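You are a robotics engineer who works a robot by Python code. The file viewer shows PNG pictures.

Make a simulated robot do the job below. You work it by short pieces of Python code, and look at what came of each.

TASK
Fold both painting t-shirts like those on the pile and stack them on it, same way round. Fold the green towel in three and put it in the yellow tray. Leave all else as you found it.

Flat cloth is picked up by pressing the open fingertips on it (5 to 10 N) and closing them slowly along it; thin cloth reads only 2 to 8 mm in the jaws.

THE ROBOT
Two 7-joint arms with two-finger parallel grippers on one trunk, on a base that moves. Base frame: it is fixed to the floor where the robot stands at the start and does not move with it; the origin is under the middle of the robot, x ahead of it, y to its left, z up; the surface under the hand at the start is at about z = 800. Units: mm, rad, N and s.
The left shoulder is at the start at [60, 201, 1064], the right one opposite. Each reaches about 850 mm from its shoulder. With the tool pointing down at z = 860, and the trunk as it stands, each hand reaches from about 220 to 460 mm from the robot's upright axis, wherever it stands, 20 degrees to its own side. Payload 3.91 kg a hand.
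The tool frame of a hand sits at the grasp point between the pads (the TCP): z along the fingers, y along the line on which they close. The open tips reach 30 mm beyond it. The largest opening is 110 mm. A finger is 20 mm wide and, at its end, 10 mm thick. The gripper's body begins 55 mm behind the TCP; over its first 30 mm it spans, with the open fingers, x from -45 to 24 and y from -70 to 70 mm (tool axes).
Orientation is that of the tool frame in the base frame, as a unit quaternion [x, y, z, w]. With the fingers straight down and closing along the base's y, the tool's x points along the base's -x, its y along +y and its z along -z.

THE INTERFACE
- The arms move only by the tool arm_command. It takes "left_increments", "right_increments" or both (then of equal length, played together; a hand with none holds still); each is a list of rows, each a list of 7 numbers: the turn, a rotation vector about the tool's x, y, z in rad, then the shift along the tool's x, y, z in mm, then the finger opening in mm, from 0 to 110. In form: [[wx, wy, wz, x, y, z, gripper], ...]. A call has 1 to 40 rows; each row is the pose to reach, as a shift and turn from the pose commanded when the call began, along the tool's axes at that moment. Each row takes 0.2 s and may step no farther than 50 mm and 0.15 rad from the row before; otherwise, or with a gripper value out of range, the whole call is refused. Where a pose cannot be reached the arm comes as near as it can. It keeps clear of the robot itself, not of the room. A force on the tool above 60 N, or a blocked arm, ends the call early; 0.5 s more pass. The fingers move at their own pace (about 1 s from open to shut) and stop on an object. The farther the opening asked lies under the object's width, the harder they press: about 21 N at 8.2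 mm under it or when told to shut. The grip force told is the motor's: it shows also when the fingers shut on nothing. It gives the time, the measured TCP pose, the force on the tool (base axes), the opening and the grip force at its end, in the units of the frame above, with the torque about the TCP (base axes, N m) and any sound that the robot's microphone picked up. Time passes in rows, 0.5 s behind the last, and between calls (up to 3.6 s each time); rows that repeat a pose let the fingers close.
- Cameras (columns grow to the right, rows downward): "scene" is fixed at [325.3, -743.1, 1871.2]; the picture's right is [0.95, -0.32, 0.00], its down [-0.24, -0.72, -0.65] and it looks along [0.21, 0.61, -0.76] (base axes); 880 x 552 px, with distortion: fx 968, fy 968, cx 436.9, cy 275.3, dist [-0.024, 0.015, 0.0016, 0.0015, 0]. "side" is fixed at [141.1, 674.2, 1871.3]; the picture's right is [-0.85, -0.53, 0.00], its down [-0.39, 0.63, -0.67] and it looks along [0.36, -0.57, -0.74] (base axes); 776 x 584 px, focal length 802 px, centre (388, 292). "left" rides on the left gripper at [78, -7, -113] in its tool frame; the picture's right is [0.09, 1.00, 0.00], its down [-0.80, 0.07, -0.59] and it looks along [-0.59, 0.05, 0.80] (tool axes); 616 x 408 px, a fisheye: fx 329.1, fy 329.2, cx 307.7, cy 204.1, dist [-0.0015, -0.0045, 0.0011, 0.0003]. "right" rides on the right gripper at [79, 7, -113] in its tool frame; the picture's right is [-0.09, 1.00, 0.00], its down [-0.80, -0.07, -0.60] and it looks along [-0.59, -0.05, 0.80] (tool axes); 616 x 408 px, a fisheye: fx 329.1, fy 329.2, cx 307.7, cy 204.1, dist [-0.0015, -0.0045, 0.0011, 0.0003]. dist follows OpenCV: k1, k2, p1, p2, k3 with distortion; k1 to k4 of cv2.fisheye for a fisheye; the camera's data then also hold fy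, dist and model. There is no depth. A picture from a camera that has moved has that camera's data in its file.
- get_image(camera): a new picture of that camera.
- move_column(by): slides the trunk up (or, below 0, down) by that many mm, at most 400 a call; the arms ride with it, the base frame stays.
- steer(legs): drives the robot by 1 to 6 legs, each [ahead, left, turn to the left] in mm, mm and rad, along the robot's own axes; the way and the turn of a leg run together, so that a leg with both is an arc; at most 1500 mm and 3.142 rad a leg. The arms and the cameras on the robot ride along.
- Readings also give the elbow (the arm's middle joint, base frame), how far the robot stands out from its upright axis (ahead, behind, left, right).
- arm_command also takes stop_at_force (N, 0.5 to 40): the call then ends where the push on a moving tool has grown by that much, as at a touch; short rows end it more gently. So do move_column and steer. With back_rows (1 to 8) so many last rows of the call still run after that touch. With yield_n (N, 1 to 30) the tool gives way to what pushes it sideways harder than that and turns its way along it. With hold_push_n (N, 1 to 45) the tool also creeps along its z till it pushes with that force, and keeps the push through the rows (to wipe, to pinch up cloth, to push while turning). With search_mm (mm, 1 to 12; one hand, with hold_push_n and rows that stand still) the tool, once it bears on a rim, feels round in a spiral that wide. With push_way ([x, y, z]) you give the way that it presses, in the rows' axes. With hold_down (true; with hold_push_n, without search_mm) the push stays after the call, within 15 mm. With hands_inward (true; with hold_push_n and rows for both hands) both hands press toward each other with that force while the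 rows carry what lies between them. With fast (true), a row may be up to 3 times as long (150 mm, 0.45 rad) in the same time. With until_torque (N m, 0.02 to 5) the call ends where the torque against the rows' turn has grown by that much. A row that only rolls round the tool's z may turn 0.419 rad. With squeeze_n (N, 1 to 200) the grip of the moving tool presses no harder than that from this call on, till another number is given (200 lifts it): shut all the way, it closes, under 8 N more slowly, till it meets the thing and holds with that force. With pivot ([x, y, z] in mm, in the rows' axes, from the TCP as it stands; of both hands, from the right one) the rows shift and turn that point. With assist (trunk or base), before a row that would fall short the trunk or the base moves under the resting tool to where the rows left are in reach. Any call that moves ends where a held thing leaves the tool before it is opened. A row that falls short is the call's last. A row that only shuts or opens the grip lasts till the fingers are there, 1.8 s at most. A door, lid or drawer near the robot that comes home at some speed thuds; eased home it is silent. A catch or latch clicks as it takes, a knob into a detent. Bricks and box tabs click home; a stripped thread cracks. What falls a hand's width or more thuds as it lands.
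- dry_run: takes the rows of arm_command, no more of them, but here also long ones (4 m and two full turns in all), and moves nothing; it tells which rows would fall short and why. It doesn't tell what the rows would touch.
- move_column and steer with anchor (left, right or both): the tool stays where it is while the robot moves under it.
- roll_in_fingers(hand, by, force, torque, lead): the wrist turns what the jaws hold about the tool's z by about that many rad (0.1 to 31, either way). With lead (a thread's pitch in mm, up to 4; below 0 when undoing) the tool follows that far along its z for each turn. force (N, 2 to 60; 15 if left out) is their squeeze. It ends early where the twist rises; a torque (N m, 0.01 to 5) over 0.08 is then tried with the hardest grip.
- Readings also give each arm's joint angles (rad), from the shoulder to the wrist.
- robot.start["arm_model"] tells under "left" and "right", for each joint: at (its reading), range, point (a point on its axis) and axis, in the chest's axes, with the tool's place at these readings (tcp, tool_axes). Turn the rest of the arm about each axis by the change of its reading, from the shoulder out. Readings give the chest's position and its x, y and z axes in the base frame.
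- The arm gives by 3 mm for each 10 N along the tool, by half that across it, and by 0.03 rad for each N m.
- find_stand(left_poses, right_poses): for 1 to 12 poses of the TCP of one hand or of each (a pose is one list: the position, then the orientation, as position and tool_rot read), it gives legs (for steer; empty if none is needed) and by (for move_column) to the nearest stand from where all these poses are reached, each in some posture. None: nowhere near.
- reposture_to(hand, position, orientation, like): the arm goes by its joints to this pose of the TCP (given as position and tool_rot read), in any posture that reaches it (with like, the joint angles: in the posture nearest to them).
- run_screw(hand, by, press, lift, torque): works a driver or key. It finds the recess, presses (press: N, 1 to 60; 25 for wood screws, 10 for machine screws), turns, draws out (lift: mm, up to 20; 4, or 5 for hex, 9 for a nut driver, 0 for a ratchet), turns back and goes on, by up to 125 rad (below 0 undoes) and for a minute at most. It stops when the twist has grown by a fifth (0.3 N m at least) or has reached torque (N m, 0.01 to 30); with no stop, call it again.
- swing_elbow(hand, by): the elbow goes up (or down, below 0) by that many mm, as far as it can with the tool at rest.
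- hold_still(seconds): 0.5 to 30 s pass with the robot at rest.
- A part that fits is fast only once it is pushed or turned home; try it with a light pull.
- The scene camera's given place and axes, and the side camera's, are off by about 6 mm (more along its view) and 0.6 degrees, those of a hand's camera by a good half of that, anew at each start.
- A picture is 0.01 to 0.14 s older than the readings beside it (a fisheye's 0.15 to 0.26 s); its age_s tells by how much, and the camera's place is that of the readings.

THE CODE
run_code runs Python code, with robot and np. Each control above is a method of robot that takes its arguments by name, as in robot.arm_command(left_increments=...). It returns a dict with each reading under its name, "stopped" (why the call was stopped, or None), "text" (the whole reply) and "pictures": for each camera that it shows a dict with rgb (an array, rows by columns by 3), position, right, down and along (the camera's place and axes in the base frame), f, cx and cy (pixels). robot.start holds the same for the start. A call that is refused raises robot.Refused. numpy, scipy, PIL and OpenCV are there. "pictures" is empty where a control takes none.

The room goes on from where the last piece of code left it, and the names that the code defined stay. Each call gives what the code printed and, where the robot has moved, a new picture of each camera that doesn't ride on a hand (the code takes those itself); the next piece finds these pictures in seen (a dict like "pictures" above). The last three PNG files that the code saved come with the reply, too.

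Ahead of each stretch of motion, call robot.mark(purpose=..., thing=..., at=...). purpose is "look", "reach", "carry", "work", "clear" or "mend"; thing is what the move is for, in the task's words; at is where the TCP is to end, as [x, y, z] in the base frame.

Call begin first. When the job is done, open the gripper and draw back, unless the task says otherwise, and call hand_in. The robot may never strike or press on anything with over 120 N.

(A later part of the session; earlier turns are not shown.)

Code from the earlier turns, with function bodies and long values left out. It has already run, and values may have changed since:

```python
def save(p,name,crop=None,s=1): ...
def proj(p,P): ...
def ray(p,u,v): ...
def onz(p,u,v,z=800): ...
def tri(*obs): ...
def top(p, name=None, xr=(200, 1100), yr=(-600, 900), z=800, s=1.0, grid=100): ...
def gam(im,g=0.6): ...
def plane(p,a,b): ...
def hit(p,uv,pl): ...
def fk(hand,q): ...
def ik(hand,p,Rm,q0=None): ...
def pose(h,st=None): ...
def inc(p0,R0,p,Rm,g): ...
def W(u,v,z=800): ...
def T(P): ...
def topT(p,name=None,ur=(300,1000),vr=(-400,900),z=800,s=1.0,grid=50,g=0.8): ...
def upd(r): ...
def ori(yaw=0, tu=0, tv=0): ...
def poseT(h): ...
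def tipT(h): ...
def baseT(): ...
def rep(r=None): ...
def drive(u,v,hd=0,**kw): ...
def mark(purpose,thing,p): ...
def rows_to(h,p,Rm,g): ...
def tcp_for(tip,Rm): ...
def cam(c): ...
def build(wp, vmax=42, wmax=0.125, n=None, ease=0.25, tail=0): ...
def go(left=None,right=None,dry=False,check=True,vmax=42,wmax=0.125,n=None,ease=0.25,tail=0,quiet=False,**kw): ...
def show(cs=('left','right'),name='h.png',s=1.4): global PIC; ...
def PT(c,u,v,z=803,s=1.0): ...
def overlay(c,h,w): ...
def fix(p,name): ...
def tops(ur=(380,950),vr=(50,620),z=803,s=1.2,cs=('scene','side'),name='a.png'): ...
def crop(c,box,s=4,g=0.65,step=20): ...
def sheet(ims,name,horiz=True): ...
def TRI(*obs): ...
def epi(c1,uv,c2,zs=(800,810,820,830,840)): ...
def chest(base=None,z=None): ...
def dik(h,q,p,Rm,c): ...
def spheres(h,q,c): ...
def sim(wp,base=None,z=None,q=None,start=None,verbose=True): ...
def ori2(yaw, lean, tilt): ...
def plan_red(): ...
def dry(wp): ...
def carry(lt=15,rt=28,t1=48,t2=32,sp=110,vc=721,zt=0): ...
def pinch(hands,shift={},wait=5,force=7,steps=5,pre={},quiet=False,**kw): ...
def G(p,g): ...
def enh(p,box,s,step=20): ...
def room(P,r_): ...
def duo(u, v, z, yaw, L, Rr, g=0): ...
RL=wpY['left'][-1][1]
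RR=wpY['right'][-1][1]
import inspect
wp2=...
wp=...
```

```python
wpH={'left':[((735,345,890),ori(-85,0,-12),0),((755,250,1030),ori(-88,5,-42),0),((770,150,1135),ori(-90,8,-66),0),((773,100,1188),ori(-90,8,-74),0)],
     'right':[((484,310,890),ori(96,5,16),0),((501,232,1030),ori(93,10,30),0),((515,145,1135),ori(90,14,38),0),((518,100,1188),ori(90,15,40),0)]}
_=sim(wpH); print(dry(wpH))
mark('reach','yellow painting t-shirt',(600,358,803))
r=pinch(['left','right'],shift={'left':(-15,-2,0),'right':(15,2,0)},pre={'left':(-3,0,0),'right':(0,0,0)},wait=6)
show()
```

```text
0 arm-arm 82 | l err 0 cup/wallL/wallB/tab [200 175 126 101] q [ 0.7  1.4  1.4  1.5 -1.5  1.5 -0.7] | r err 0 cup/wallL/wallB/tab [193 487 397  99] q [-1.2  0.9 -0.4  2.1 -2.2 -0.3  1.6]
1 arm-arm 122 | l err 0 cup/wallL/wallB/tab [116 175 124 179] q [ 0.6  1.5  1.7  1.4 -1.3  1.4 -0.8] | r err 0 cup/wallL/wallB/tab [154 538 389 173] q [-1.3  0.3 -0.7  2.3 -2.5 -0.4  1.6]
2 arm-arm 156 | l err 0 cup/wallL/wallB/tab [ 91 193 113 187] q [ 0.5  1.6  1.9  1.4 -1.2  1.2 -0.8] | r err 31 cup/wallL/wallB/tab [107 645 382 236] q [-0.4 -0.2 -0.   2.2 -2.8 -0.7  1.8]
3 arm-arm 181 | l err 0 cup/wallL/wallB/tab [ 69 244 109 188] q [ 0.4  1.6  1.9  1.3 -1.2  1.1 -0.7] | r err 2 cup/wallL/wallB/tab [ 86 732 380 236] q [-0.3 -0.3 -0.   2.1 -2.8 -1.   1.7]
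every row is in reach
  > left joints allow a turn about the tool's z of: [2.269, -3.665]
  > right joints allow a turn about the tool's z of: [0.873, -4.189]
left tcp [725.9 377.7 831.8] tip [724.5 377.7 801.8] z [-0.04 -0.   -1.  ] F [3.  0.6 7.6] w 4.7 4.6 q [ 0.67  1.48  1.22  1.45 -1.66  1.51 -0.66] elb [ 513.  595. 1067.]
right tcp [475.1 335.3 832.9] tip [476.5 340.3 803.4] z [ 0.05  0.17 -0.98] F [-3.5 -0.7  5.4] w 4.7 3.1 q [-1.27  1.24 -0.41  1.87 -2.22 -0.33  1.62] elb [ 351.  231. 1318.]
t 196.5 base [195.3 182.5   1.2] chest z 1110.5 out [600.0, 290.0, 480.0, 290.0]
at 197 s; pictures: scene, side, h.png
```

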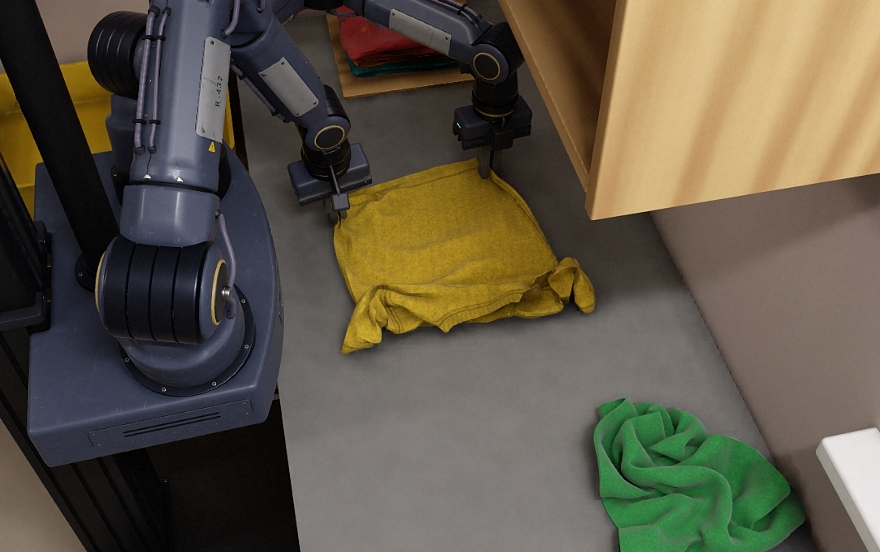

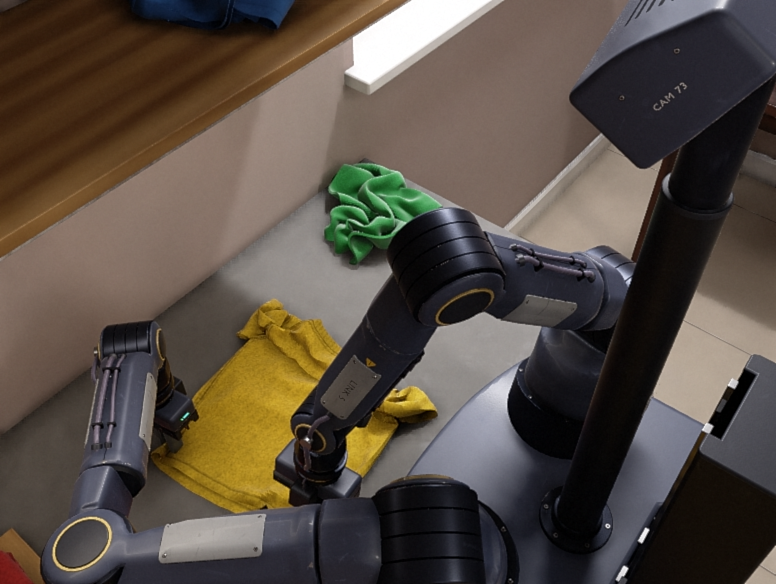

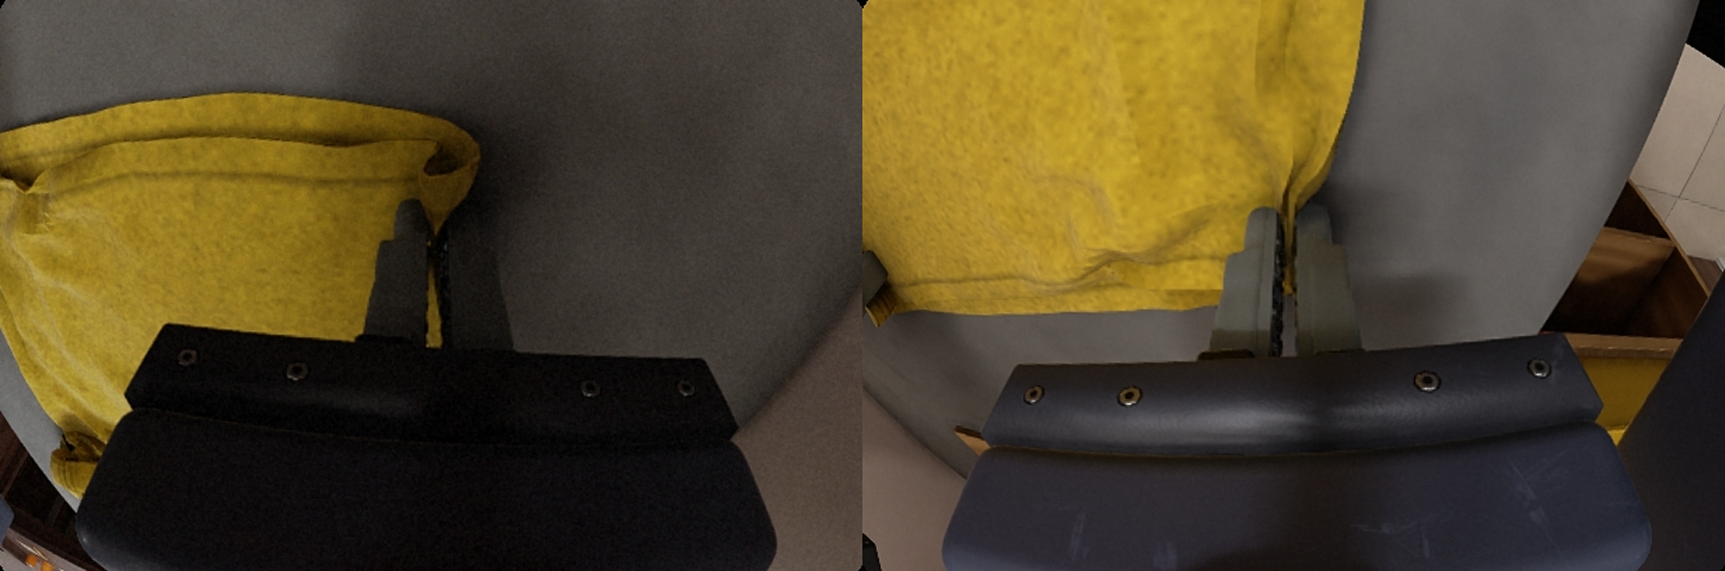

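```python
mark('work','yellow painting t-shirt',(645,100,1188))
r=go(left=[((725,377,812),ori(-82,-3,0),0)],right=[((477,340,813),ori(98,3,10),0)],n=3,squeeze_n=30)
if min(r['left_gripper_mm'] if 'left_gripper_mm' in r else 3,3)>0: pass
print([k for k in r.keys()])
```

```text
> left joints allow a turn about the tool's z of: [2.269, -3.665]
  > right joints allow a turn about the tool's z of: [1.222, -4.363]
left tcp [724.8 377.1 839.7] tip [722.9 377.1 809.8] z [-0.06  0.   -1.  ] F [-0.   0.4 -0.1] w 2.5 21.0 q [ 0.66  1.47  1.22  1.44 -1.63  1.53 -0.66] elb [ 514.  593. 1073.]
right tcp [476.8 334.8 840.5] tip [478.3 340.  811. ] z [ 0.05  0.17 -0.98] F [-0.4 -0.8  0.2] w 2.8 21.3 q [-1.27  1.22 -0.42  1.88 -2.22 -0.34  1.62] elb [ 349.  227. 1324.]
t 197.9 base [195.3 182.5   1.2] chest z 1110.3 out [600.0, 290.0, 480.0, 290.0]
['stopped', 'text', 't', 'left_position', 'left_tool_rot', 'left_contact_force', 'left_moment', 'left_width', 'left_gripper_force', 'left_joint angles', 'left_elbow', 'right_position', 'right_tool_rot', 'right_contact_force', 'right_moment', 'right_width', 'right_gripper_force', 'right_joint angles', 'right_elbow', "left joints allow a turn about the tool's z of", "right joints allow a turn about the tool's z of", 'trunk travel left (down, up)', 'robot x, y, heading', 'stands out', 'chest position', 'chest axes', 'pictures']
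at 198 s; pictures: scene, side
```

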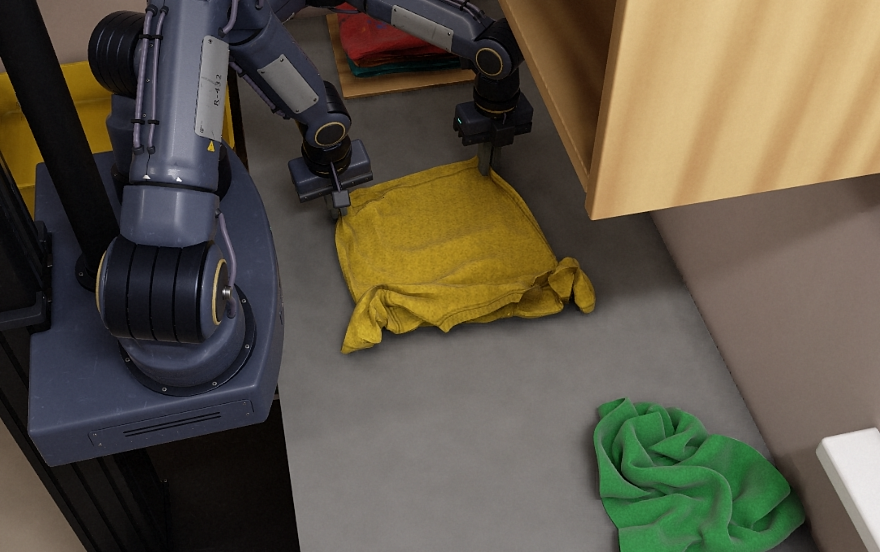

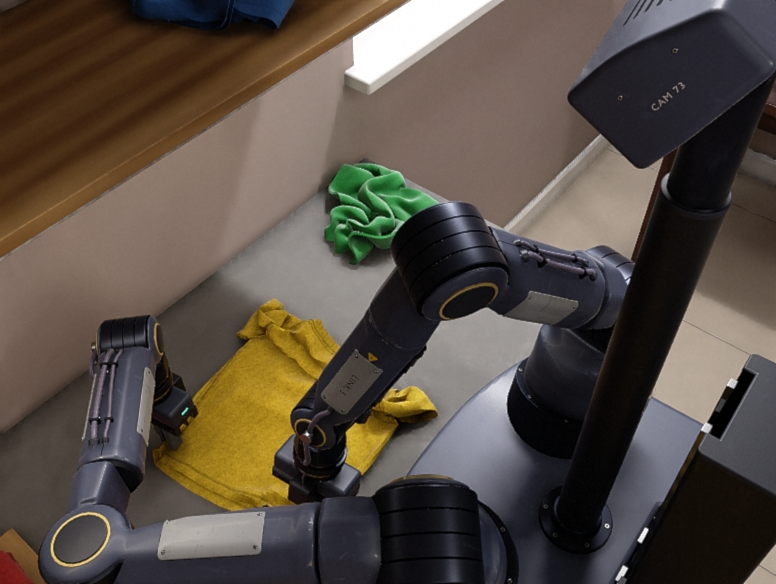

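```python
for (y,tu,tv) in [(90,15,40),(90,25,25),(90,30,10),(70,20,35),(90,10,60)]:
    f=lambda s: ori(98+(y-98)*s,3+(tu-3)*s,10+(tv-10)*s)
    wpH={'left':[((733,345,890),ori(-85,0,-12),0),((753,250,1030),ori(-88,5,-42),0),((767,150,1135),ori(-90,8,-66),0),((770,100,1188),ori(-90,8,-74),0)],
     'right':[((486,310,890),f(.2),0),((503,232,1030),f(.6),0),((517,145,1135),f(.9),0),((520,100,1188),f(1),0)]}
    print(y,tu,tv); _=sim(wpH); print(dry(wpH))
```

```text
90 15 40
0 arm-arm 89 | l err 0 cup/wallL/wallB/tab [200 173 137  94] q [ 0.7  1.4  1.4  1.5 -1.5  1.5 -0.7] | r err 0 cup/wallL/wallB/tab [189 483 396  91] q [-1.2  0.9 -0.5  2.1 -2.2 -0.3  1.5]
1 arm-arm 118 | l err 0 cup/wallL/wallB/tab [116 173 126 179] q [ 0.6  1.4  1.7  1.4 -1.2  1.4 -0.8] | r err 0 cup/wallL/wallB/tab [150 537 387 173] q [-1.4  0.4 -0.8  2.3 -2.5 -0.5  1.6]
2 arm-arm 151 | l err 0 cup/wallL/wallB/tab [ 91 190 116 190] q [ 0.5  1.5  1.9  1.4 -1.2  1.2 -0.8] | r err 41 cup/wallL/wallB/tab [103 643 380 236] q [-0.3 -0.2  0.1  2.2 -2.8 -0.8  1.8]
3 arm-arm 176 | l err 0 cup/wallL/wallB/tab [ 69 240 112 191] q [ 0.4  1.6  1.9  1.3 -1.1  1.1 -0.7] | r err 2 cup/wallL/wallB/tab [ 84 731 378 236] q [-0.2 -0.3  0.   2.1 -2.8 -1.   1.6]
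every row is in reach
90 25 25
0 arm-arm 86 | l err 0 cup/wallL/wallB/tab [200 173 137  94] q [ 0.7  1.4  1.4  1.5 -1.5  1.5 -0.7] | r err 0 cup/wallL/wallB/tab [196 482 400  91] q [-1.4  1.  -0.5  2.1 -2.3 -0.3  1.6]
1 arm-arm 118 | l err 0 cup/wallL/wallB/tab [116 173 126 179] q [ 0.6  1.4  1.7  1.4 -1.2  1.4 -0.8] | r err 0 cup/wallL/wallB/tab [163 527 400 172] q [-1.7  0.5 -1.1  2.2 -2.6 -0.5  1.8]
2 arm-arm 153 | l err 0 cup/wallL/wallB/tab [ 91 190 116 190] q [ 0.5  1.5  1.9  1.4 -1.2  1.2 -0.8] | r err 7 cup/wallL/wallB/tab [126 621 396 236] q [-2.2  0.7 -2.   2.2 -2.4 -0.9  1.3]
3 arm-arm 179 | l err 0 cup/wallL/wallB/tab [ 69 240 112 191] q [ 0.4  1.6  1.9  1.3 -1.1  1.1 -0.7] | r err 0 cup/wallL/wallB/tab [ 90 712 398 236] q [-2.2  0.7 -2.3  2.1 -2.4 -1.2  1.2]
every row is in reach
90 30 10
0 arm-arm 84 | l err 0 cup/wallL/wallB/tab [200 173 137  94] q [ 0.7  1.4  1.4  1.5 -1.5  1.5 -0.7] | r err 0 cup/wallL/wallB/tab [199 481 402  91] q [-1.4  1.  -0.6  2.  -2.3 -0.4  1.7]
1 arm-arm 105 | l err 0 cup/wallL/wallB/tab [116 173 126 179] q [ 0.6  1.4  1.7  1.4 -1.2  1.4 -0.8] | r err 0 cup/wallL/wallB/tab [170 518 402 172] q [-1.9  0.7 -1.2  2.2 -2.6 -0.6  1.9]
2 arm-arm 138 | l err 0 cup/wallL/wallB/tab [ 91 190 116 190] q [ 0.5  1.5  1.9  1.4 -1.2  1.2 -0.8] | r err 12 cup/wallL/wallB/tab [127 596 402 236] q [-2.2  0.8 -1.9  2.2 -2.5 -0.9  1.5]
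3 arm-arm 176 | l err 0 cup/wallL/wallB/tab [ 69 240 112 191] q [ 0.4  1.6  1.9  1.3 -1.1  1.1 -0.7] | r err 1 cup/wallL/wallB/tab [ 95 672 408 236] q [-2.2  0.9 -2.2  2.1 -2.5 -1.1  1.4]
every row is in reach
70 20 35
0 arm-arm 88 | l err 0 cup/wallL/wallB/tab [200 173 137  94] q [ 0.7  1.4  1.4  1.5 -1.5  1.5 -0.7] | r err 0 cup/wallL/wallB/tab [194 483 397  91] q [-1.3  0.9 -0.5  2.1 -2.2 -0.3  1.6]
1 arm-arm 120 | l err 0 cup/wallL/wallB/tab [116 173 126 179] q [ 0.6  1.4  1.7  1.4 -1.2  1.4 -0.8] | r err 0 cup/wallL/wallB/tab [157 534 392 173] q [-1.6  0.4 -1.   2.3 -2.5 -0.5  1.8]
2 arm-arm 157 | l err 0 cup/wallL/wallB/tab [ 91 190 116 190] q [ 0.5  1.5  1.9  1.4 -1.2  1.2 -0.8] | r err 2 cup/wallL/wallB/tab [118 630 387 236] q [-2.2  0.5 -2.1  2.2 -2.3 -1.   1.6]
3 arm-arm 184 | l err 0 cup/wallL/wallB/tab [ 69 240 112 191] q [ 0.4  1.6  1.9  1.3 -1.1  1.1 -0.7] | r err 0 cup/wallL/wallB/tab [ 92 718 387 236] q [-2.2  0.6 -2.3  2.1 -2.4 -1.2  1.5]
every row is in reach
90 10 60
0 arm-arm 91 | l err 0 cup/wallL/wallB/tab [200 173 137  94] q [ 0.7  1.4  1.4  1.5 -1.5  1.5 -0.7] | r err 0 cup/wallL/wallB/tab [159 484 394  91] q [-1.1  0.9 -0.3  2.1 -2.2 -0.2  1.4]
1 arm-arm 120 | l err 0 cup/wallL/wallB/tab [116 173 126 179] q [ 0.6  1.4  1.7  1.4 -1.2  1.4 -0.8] | r err 0 cup/wallL/wallB/tab [152 550 381 171] q [-0.7  0.3 -0.3  2.3 -2.2 -0.4  1.2]
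2 arm-arm 158 | l err 0 cup/wallL/wallB/tab [ 91 190 116 190] q [ 0.5  1.5  1.9  1.4 -1.2  1.2 -0.8] | r err 0 cup/wallL/wallB/tab [112 654 369 236] q [-0.6 -0.1 -0.4  2.3 -2.4 -0.9  1.2]
3 arm-arm 183 | l err 0 cup/wallL/wallB/tab [ 69 240 112 191] q [ 0.4  1.6  1.9  1.3 -1.1  1.1 -0.7] | r err 0 cup/wallL/wallB/tab [ 90 745 367 236] q [-0.5 -0.2 -0.5  2.2 -2.5 -1.1  1.3]
every row is in reach
at 198 s; pictures: scene, side
```

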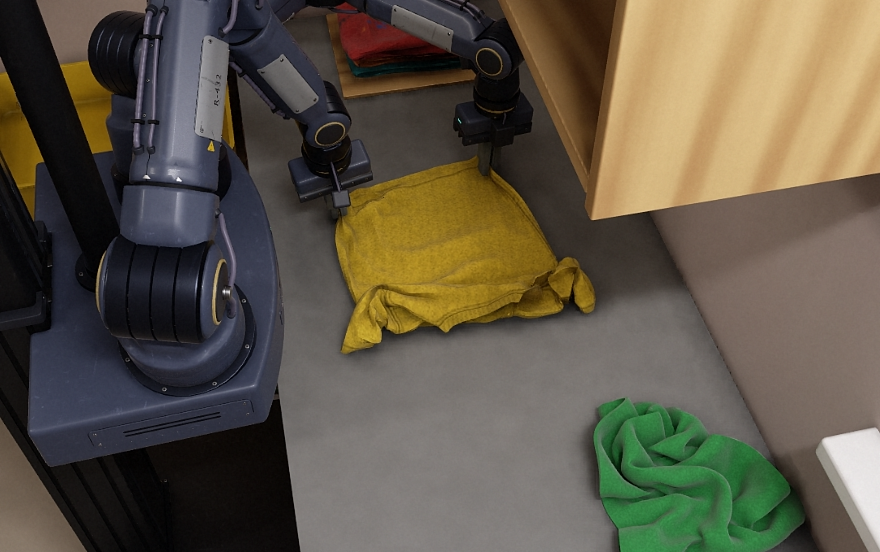

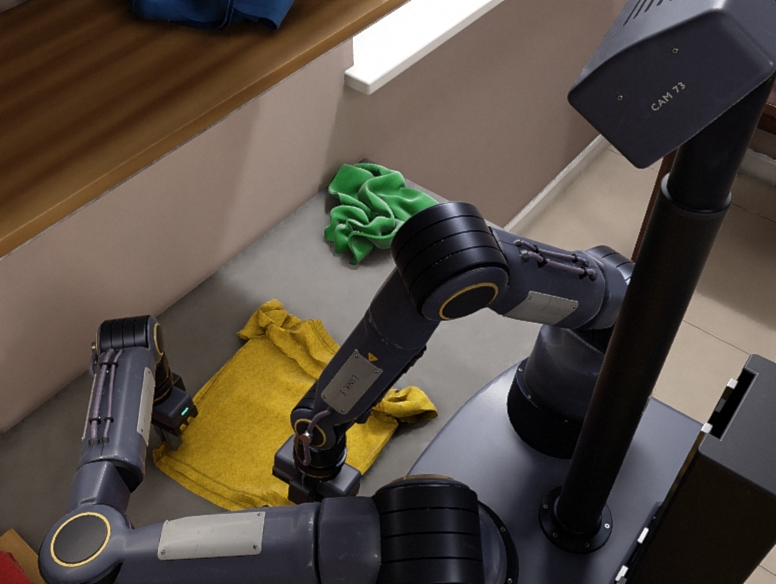

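```python
mark('work','yellow painting t-shirt',(645,100,1188))
r=go(**wpH,vmax=36)
show()
```

```text
> left joints allow a turn about the tool's z of: [2.269, -4.887]
  > right joints allow a turn about the tool's z of: [1.745, -4.538]
left tcp [ 766.  130. 1196.] tip [ 769.3  101.2 1188.1] z [ 0.11 -0.96 -0.26] F [-0.4  0.7  0.1] w 2.5 20.3 q [ 0.39  1.55  1.9   1.33 -1.14  1.07 -0.72] elb [ 563.  512. 1075.]
right tcp [ 513.4   72.6 1202.2] tip [ 517.7   98.5 1187.8] z [ 0.14  0.86 -0.48] F [ 0.1 -0.7  0. ] w 2.8 20.7 q [-0.48 -0.23 -0.48  2.17 -2.45 -1.08  1.24] elb [ 195. -167. 1409.]
t 202.8 base [195.3 182.5   1.2] chest z 1111.9 out [620.0, 290.0, 410.0, 420.0]
at 203 s; pictures: scene, side, h.png
```

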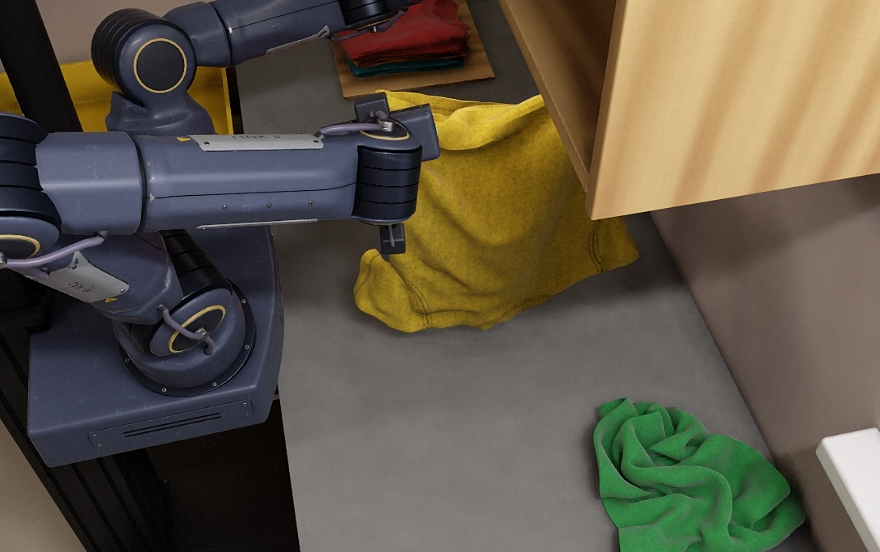

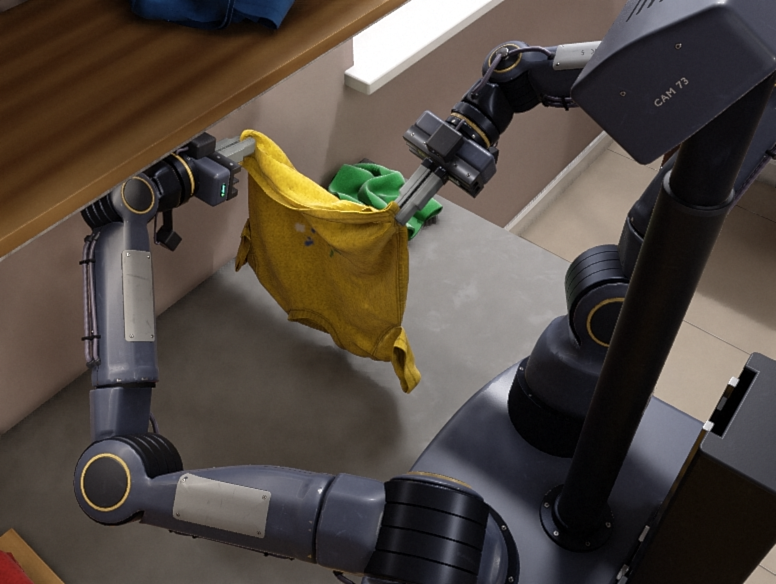

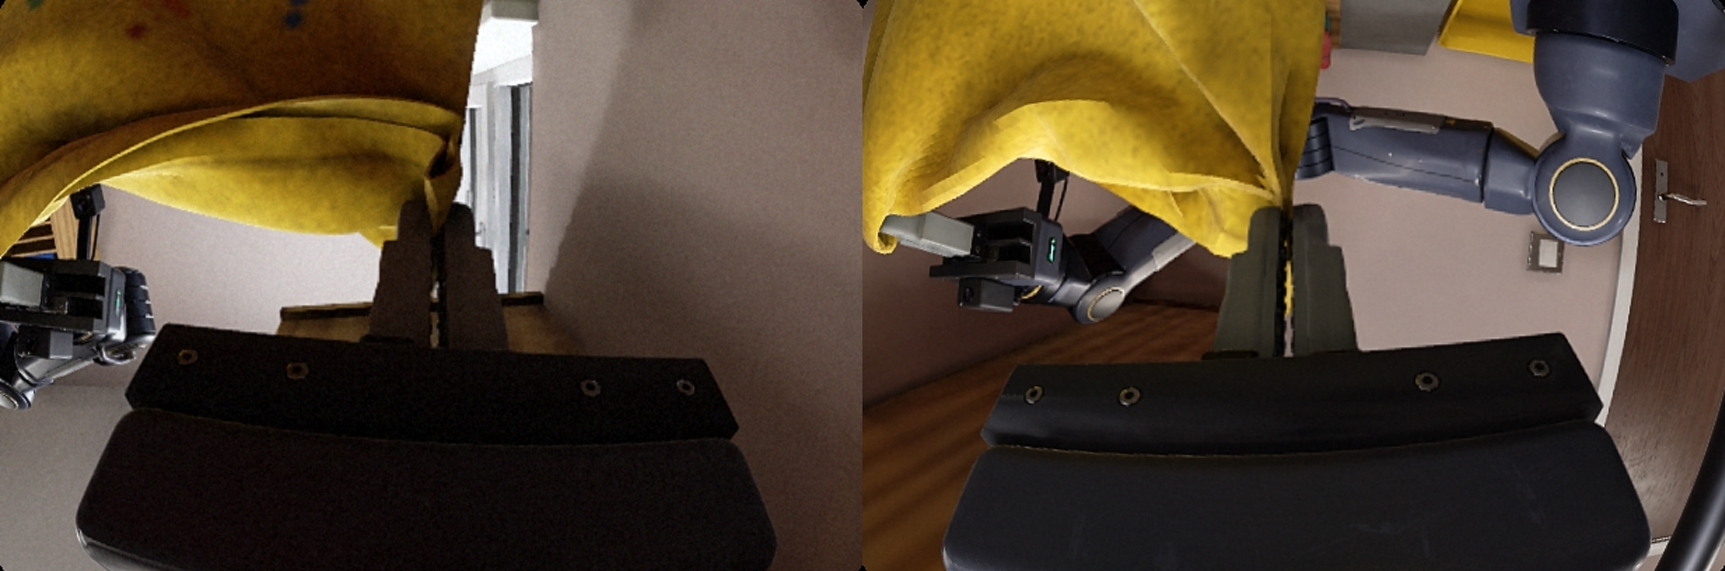

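```python
wpD={'left':[((774,200,1118),ori(-90,6,-62),0),((777,320,1005),ori(-90,3,-38),0),((778,430,895),ori(-90,0,-14),0),((778,485,838),ori(-90,-2,-3),0),((778,503,820),ori(-90,-3,0),0)],
     'right':[((518,200,1118),ori(90,8,55),0),((517,320,1005),ori(90,6,42),0),((517,430,895),ori(90,4,30),0),((517,485,838),ori(90,3,26),0),((517,503,822),ori(90,3,25),0)]}
_=sim(wpD); print(dry(wpD))
mark('work','yellow painting t-shirt',(647,503,820))
r=go(**wpD,vmax=34)
show()
tops(ur=(340,950),vr=(-100,620),z=803,s=1.1)
```

```text
0 arm-arm 180 | l err 0 cup/wallL/wallB/tab [ 71 216 106 195] q [ 0.6  1.5  1.9  1.3 -1.1  1.3 -0.8] | r err 0 cup/wallL/wallB/tab [ 97 684 366 237] q [-0.6  0.  -0.3  2.3 -2.2 -0.7  1.1]
1 arm-arm 140 | l err 0 cup/wallL/wallB/tab [ 96 176  99 197] q [ 0.7  1.4  1.7  1.3 -1.2  1.5 -1. ] | r err 0 cup/wallL/wallB/tab [125 555 364 237] q [-0.8  0.6 -0.1  2.2 -1.8 -0.3  1. ]
2 arm-arm 97 | l err 0 cup/wallL/wallB/tab [136 163  92 168] q [ 0.7  1.4  1.5  1.2 -1.5  1.6 -1.1] | r err 0 cup/wallL/wallB/tab [127 435 361 155] q [-1.1  1.1 -0.3  1.8 -1.9 -0.3  1.4]
3 arm-arm 72 | l err 0 cup/wallL/wallB/tab [203 163  88 111] q [ 0.7  1.4  1.3  1.1 -1.6  1.6 -1.2] | r err 0 cup/wallL/wallB/tab [152 374 359 102] q [-1.2  1.3 -0.4  1.5 -2.  -0.4  1.7]
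4 arm-arm 56 | l err 0 cup/wallL/wallB/tab [244 165  86  92] q [ 0.7  1.5  1.3  1.1 -1.7  1.6 -1.2] | r err 0 cup/wallL/wallB/tab [186 354 359  87] q [-1.3  1.4 -0.4  1.4 -2.  -0.5  1.8]
every row is in reach
  > left joints allow a turn about the tool's z of: [1.745, -4.189]
  > right joints allow a turn about the tool's z of: [1.222, -5.236]
left tcp [779.9 504.2 852. ] tip [778.4 504.2 822. ] z [-0.05  0.   -1.  ] F [-0.1  0.4 -0.1] w 2.5 21.0 q [ 0.74  1.45  1.32  1.12 -1.66  1.57 -1.2 ] elb [ 497.  613. 1073.]
right tcp [516. 490. 848.] tip [517.5 502.5 820.8] z [ 0.05  0.42 -0.91] F [-0.3 -0.8  0.2] w 2.8 21.5 q [-1.27  1.41 -0.44  1.42 -2.04 -0.46  1.75] elb [ 354.  264. 1271.]
t 208.6 base [195.3 182.5   1.2] chest z 1111.5 out [650.0, 290.0, 500.0, 290.0]
at 209 s; pictures: scene, side, h.png, a.png
```

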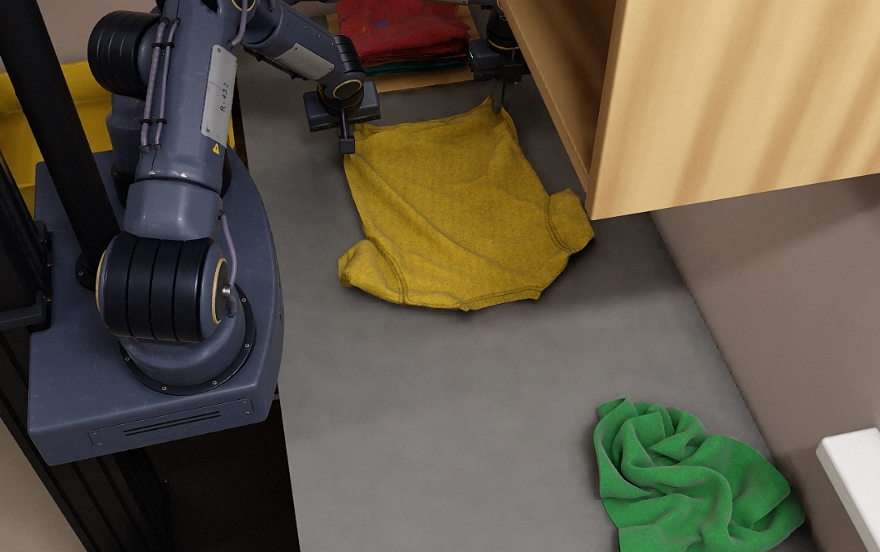

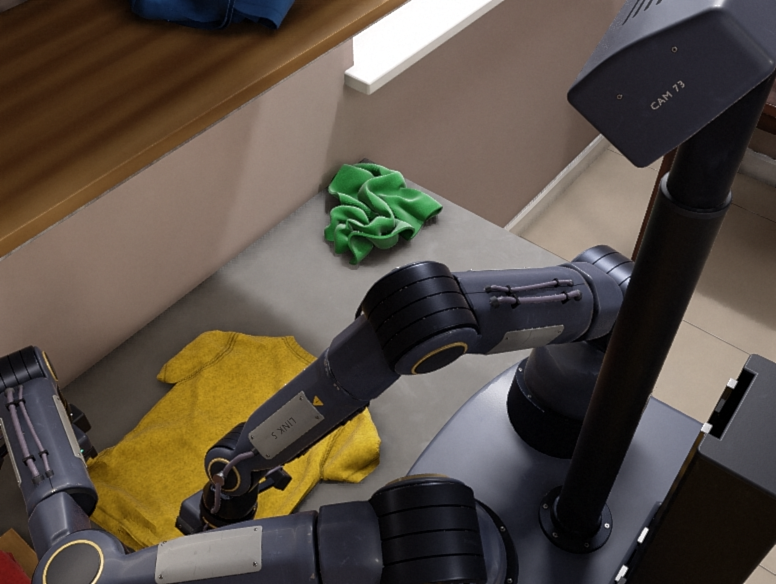

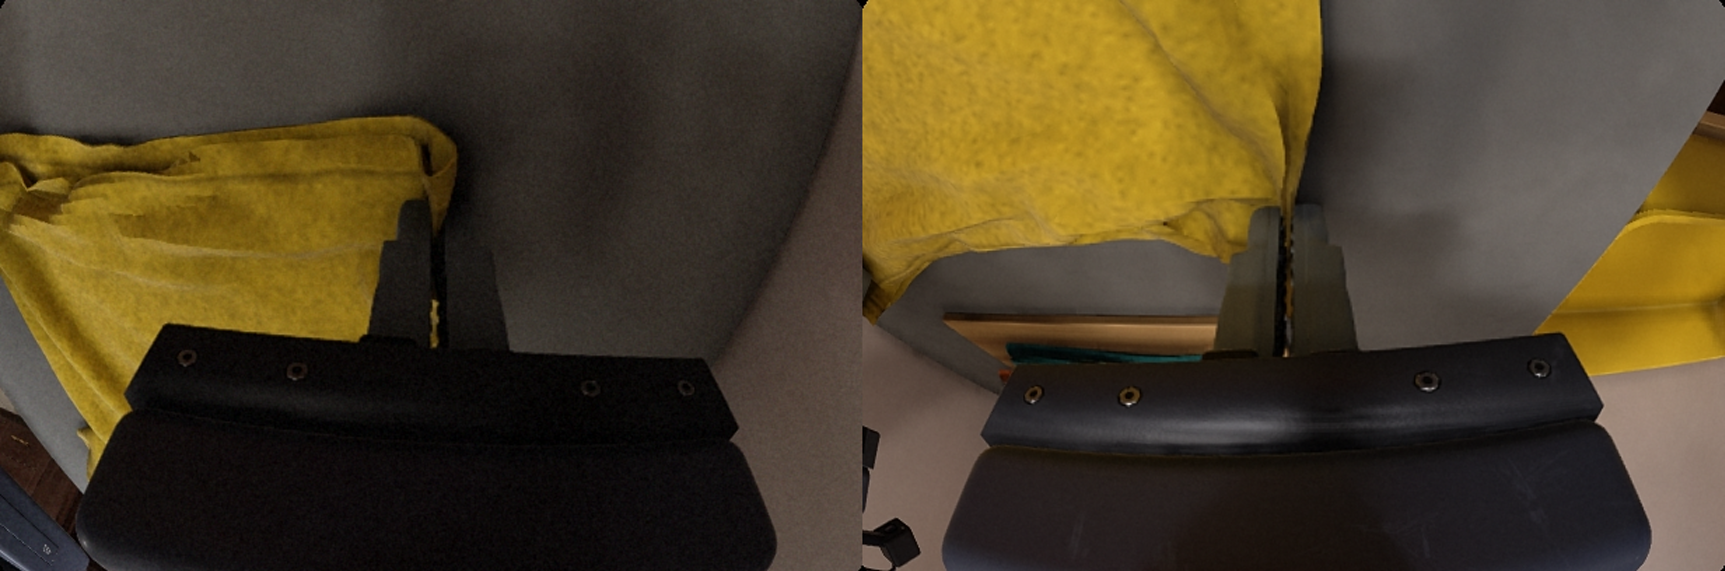

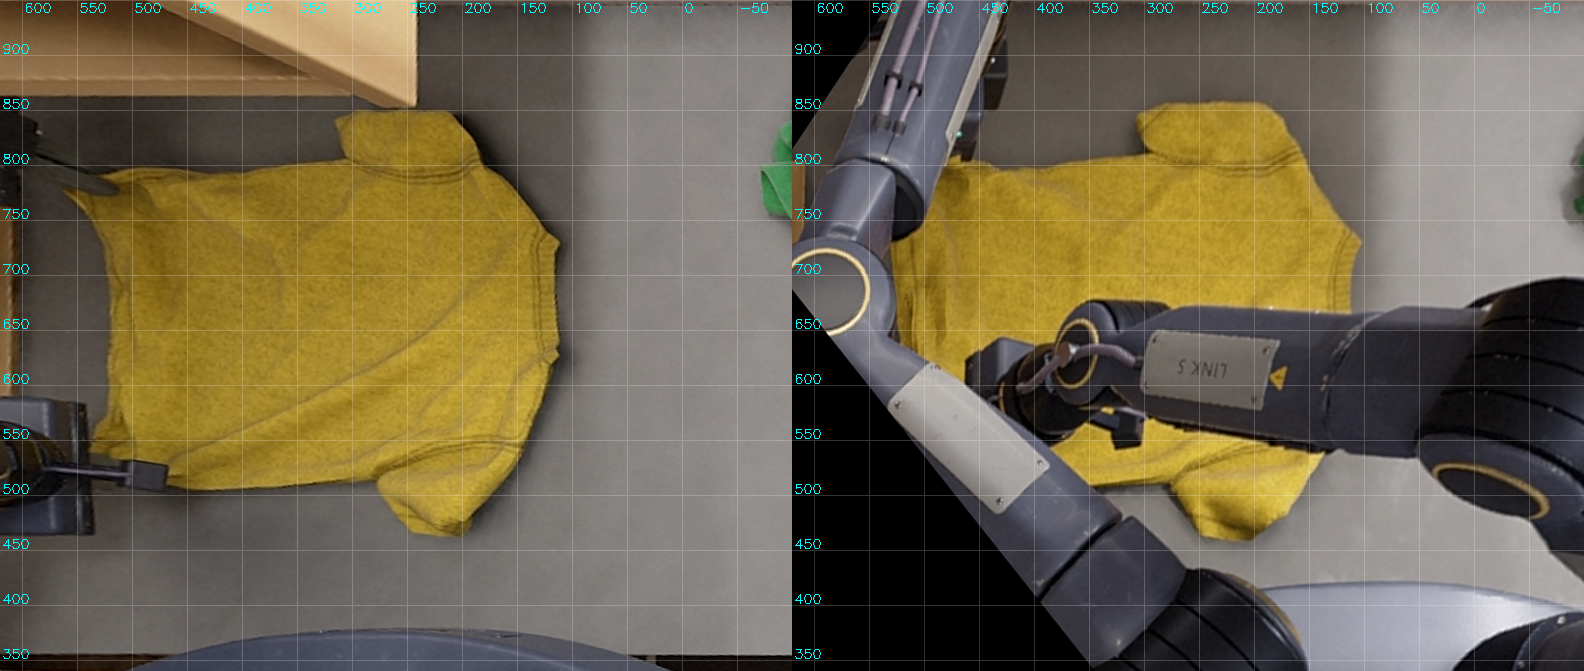

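```python
tops(ur=(700,900),vr=(90,380),z=806,s=2.8,name='b.png')
wpr=[((513,503,824),ori(90,3,25),16),((509,498,846),ori(90,3,25),26),((600,400,895),ori(90,5,18),44),((780,265,885),ori(92,3,6),46),((838,232,845),ori(93,-2,0),46),((840,232,826),ori(93,-2,0),46)]
_=sim({'right':wpr}); print(dry({'right':wpr}))
```

```text
0 arm-arm 55 | r err 0 cup/wallL/wallB/tab [204 353 361  87] q [-1.3  1.4 -0.4  1.4 -2.  -0.5  1.7]
1 arm-arm 52 | r err 0 cup/wallL/wallB/tab [204 354 363  92] q [-1.3  1.4 -0.5  1.5 -2.  -0.5  1.8]
2 arm-arm 64 | r err 0 cup/wallL/wallB/tab [160 369 280 117] q [-1.2  1.2 -0.7  1.5 -2.2 -0.7  1.7]
3 arm-arm 100 | r err 0 cup/wallL/wallB/tab [ 99 451  96 157] q [-0.8  1.4 -0.8  1.  -2.5 -1.1  1.7]
4 arm-arm 140 | r err 0 cup/wallL/wallB/tab [101 545  29 117] q [-0.5  1.6 -0.9  0.4 -2.5 -1.4  1.8]
5 arm-arm 156 | r err 0 cup/wallL/wallB/tab [162 560  27  98] q [-0.5  1.7 -0.9  0.3 -2.5 -1.4  1.8]
every row is in reach
at 209 s; pictures: scene, side, b.png
```

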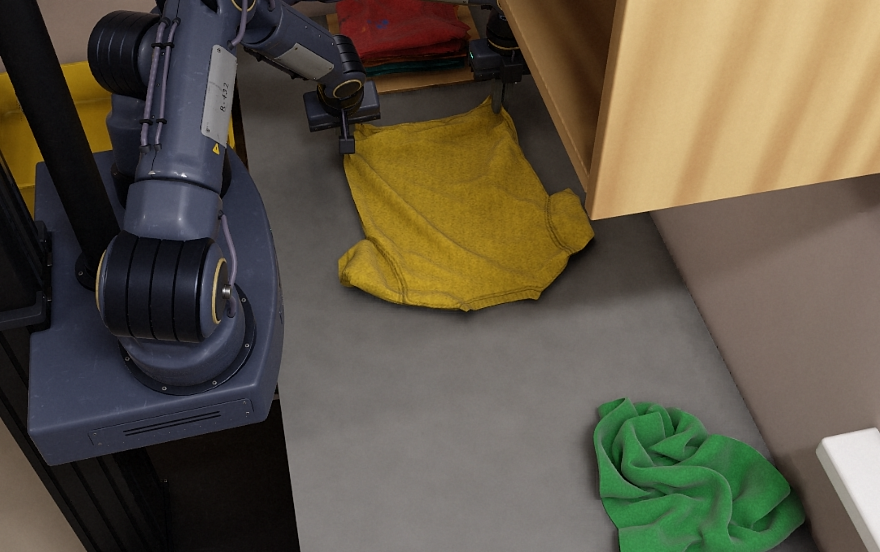

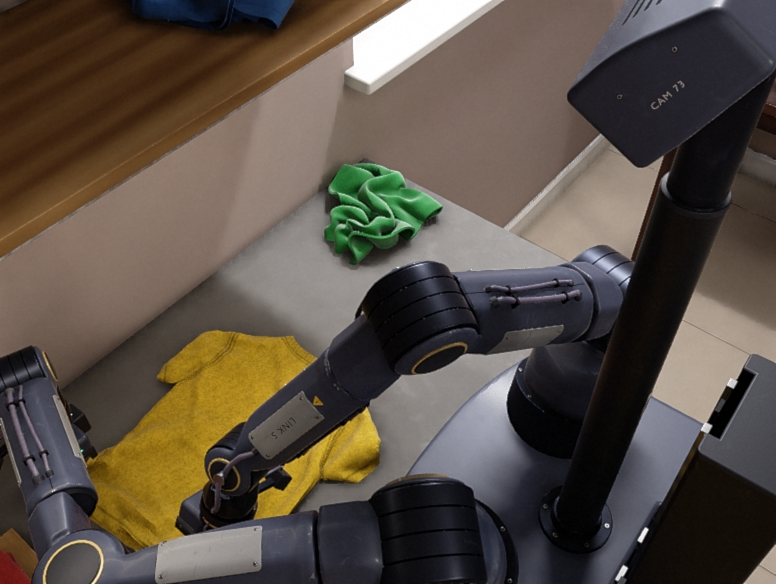

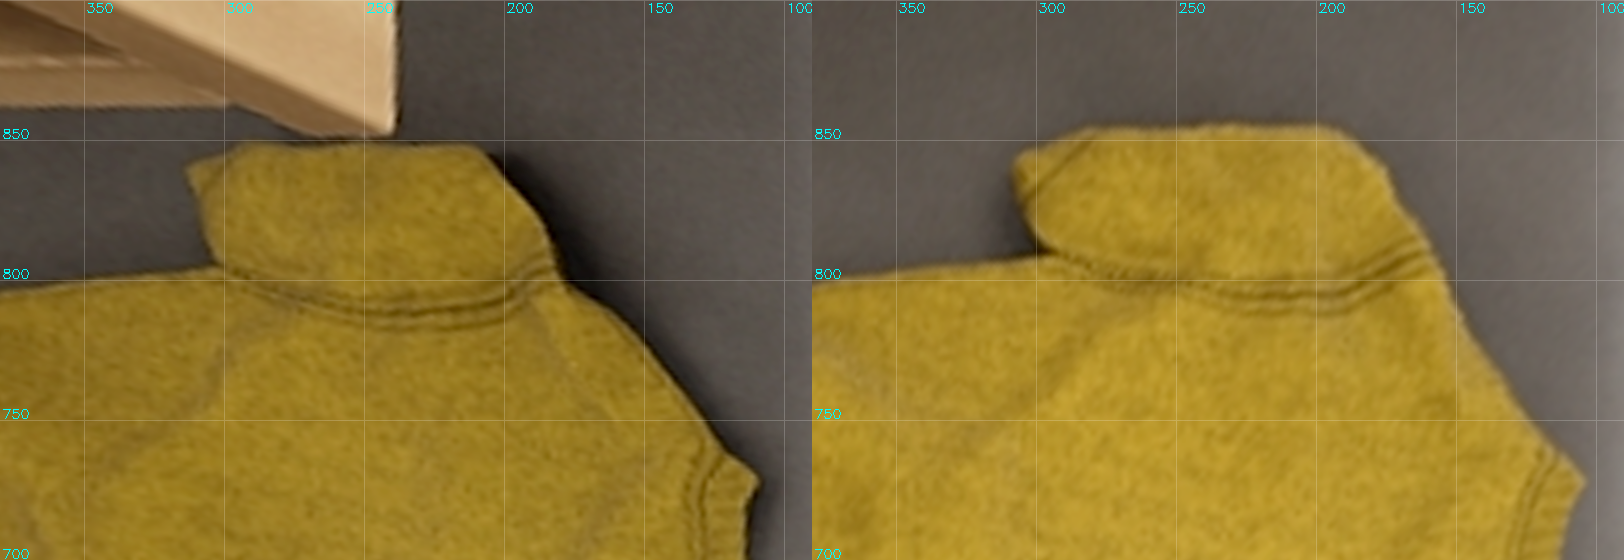

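```python
wpr=[((513,503,824),ori(90,3,25),16),((509,498,846),ori(90,3,25),26),((600,400,895),ori(90,5,18),44),((775,258,885),ori(91,3,6),48),((833,223,850),ori(91,-1,0),48),((835,222,828),ori(91,-1,0),48)]
mark('clear','yellow painting t-shirt',(509,498,846))
r=go(right=wpr[:2],vmax=12,quiet=True)
mark('reach','yellow painting t-shirt',(835,222,828))
r=go(right=wpr[2:])
show()
tops(ur=(340,950),vr=(-100,620),z=803,s=1.1)
```

```text
> right joints allow a turn about the tool's z of: [1.222, -4.712]
left tcp [779.9 504.2 852.1] tip [778.4 504.2 822.1] z [-0.05  0.   -1.  ] F [-0.2  0.4  0. ] w 2.5 21.1 q [ 0.74  1.45  1.32  1.12 -1.66  1.57 -1.2 ] elb [ 496.  614. 1073.]
right tcp [837.  222.4 856.5] tip [836.4 222.6 826.5] z [-0.02  0.01 -1.  ] F [-0.4 -0.3  0.3] w 48.4 0.1 q [-0.54  1.62 -0.94  0.53 -2.46 -1.29  1.77] elb [ 547.  154. 1156.]
t 213.3 base [195.3 182.5   1.2] chest z 1112.0 out [700.0, 290.0, 500.0, 300.0]
at 213 s; pictures: scene, side, h.png, a.png
```

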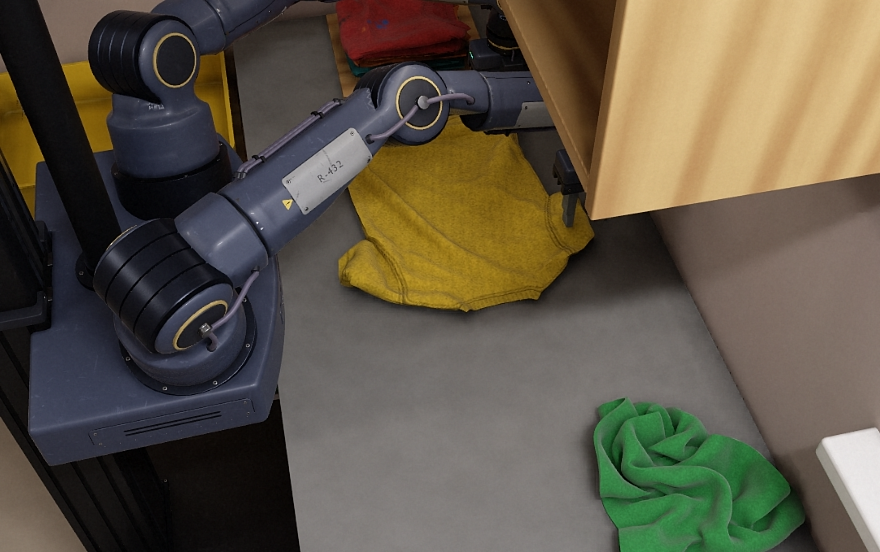

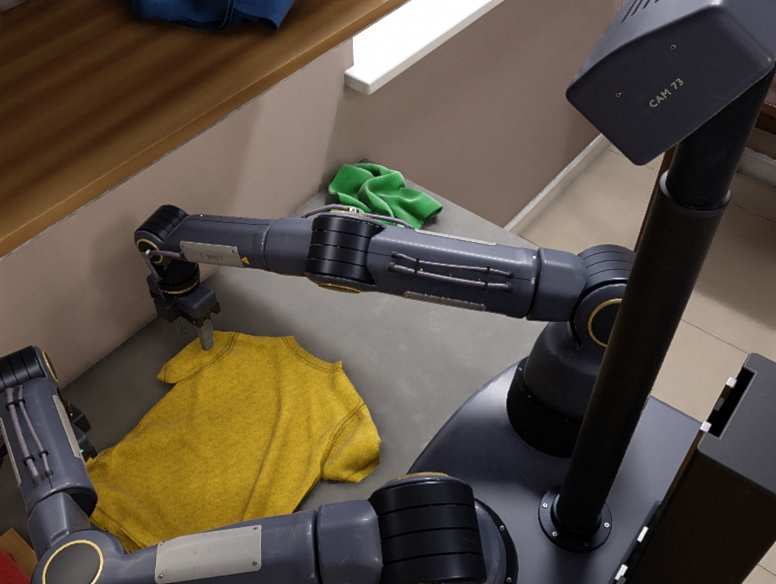

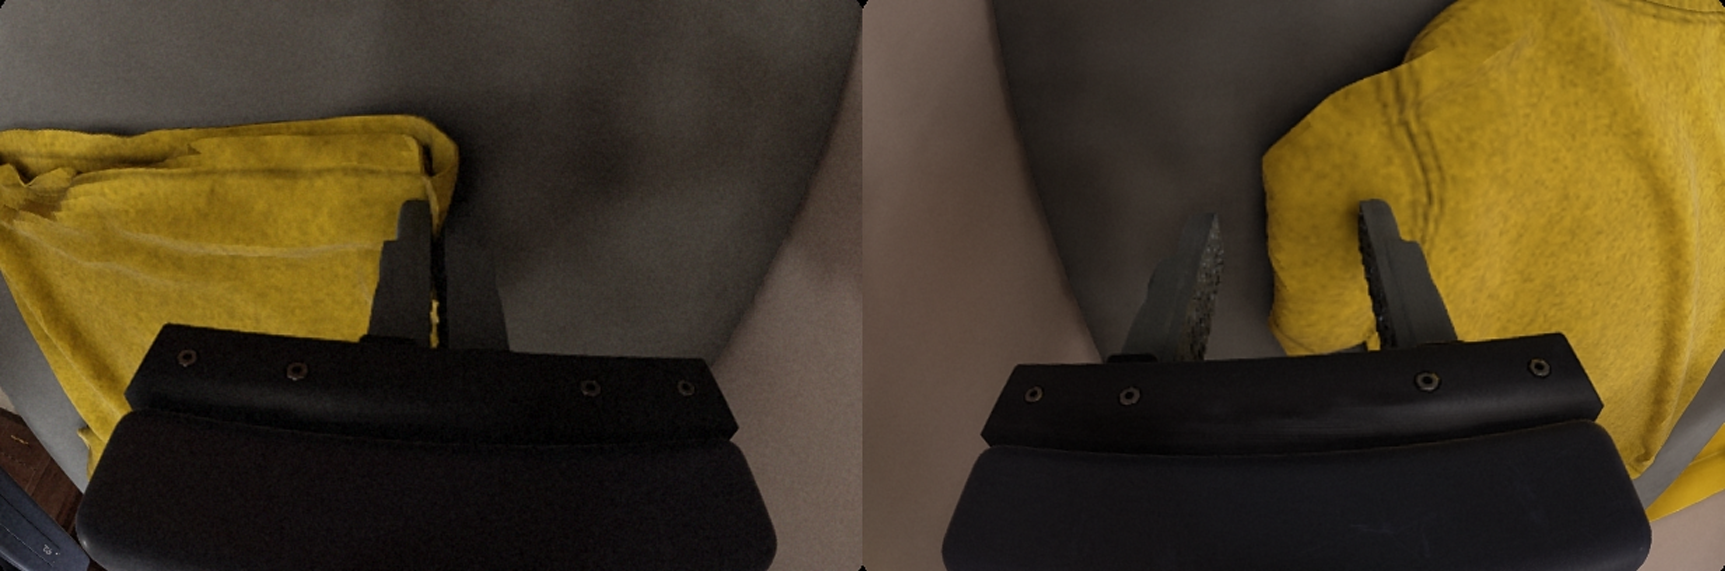

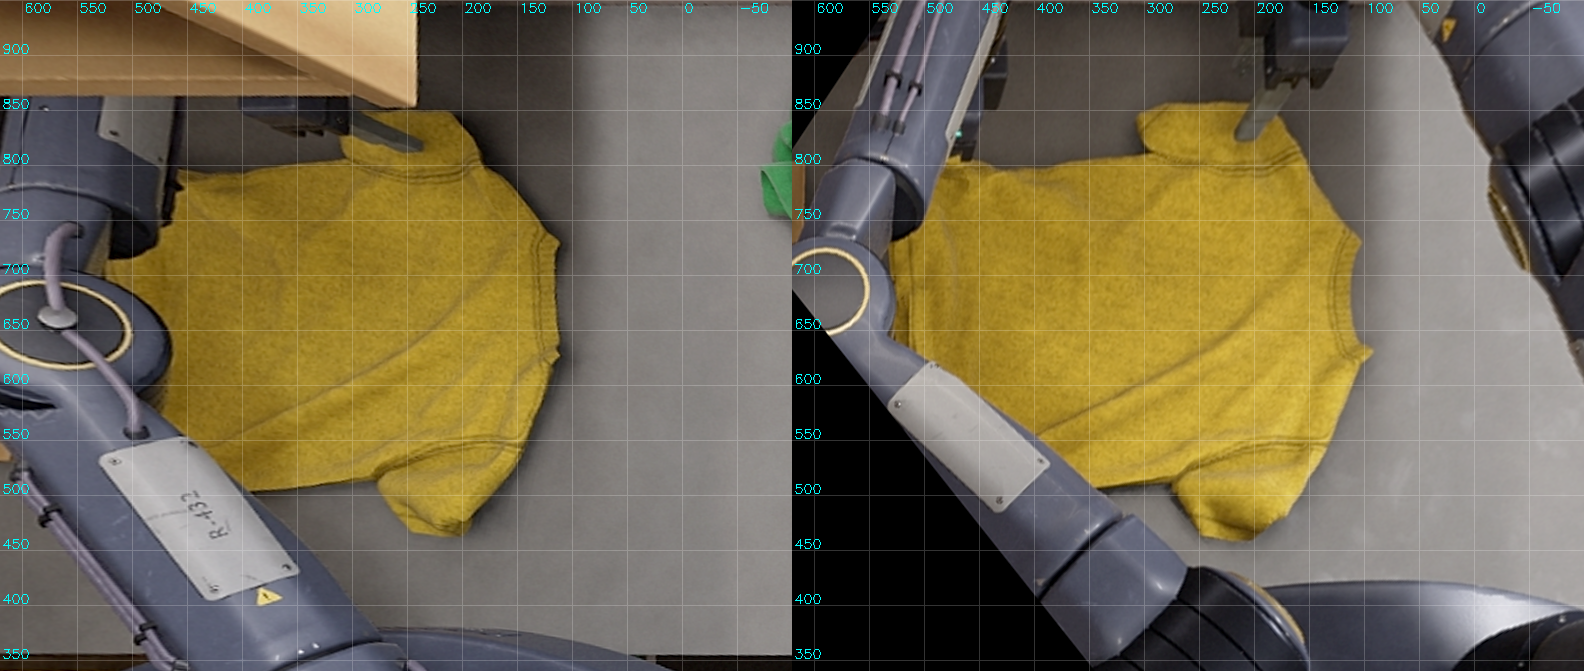

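```python
r=pinch(['right'],shift={'right':(-13,0,0)},pre={'right':(1,0,0)},wait=8)
show()
```

```text
> right joints allow a turn about the tool's z of: [1.222, -4.712]
left tcp [779.9 504.1 852. ] tip [778.4 504.1 822. ] z [-0.05  0.   -1.  ] F [-0.1  0.4  0. ] w 2.5 21.0 q [ 0.74  1.45  1.32  1.12 -1.66  1.57 -1.2 ] elb [ 497.  614. 1073.]
right tcp [825.5 222.4 833.8] tip [825.1 222.4 803.8] z [-0.01  0.   -1.  ] F [ 1.9 -0.9  7. ] w 5.0 5.2 q [-0.57  1.64 -0.94  0.63 -2.44 -1.21  1.74] elb [ 540.  164. 1154.]
t 216.9 base [195.3 182.5   1.2] chest z 1112.0 out [690.0, 290.0, 500.0, 300.0]
at 217 s; pictures: scene, side, h.png
```

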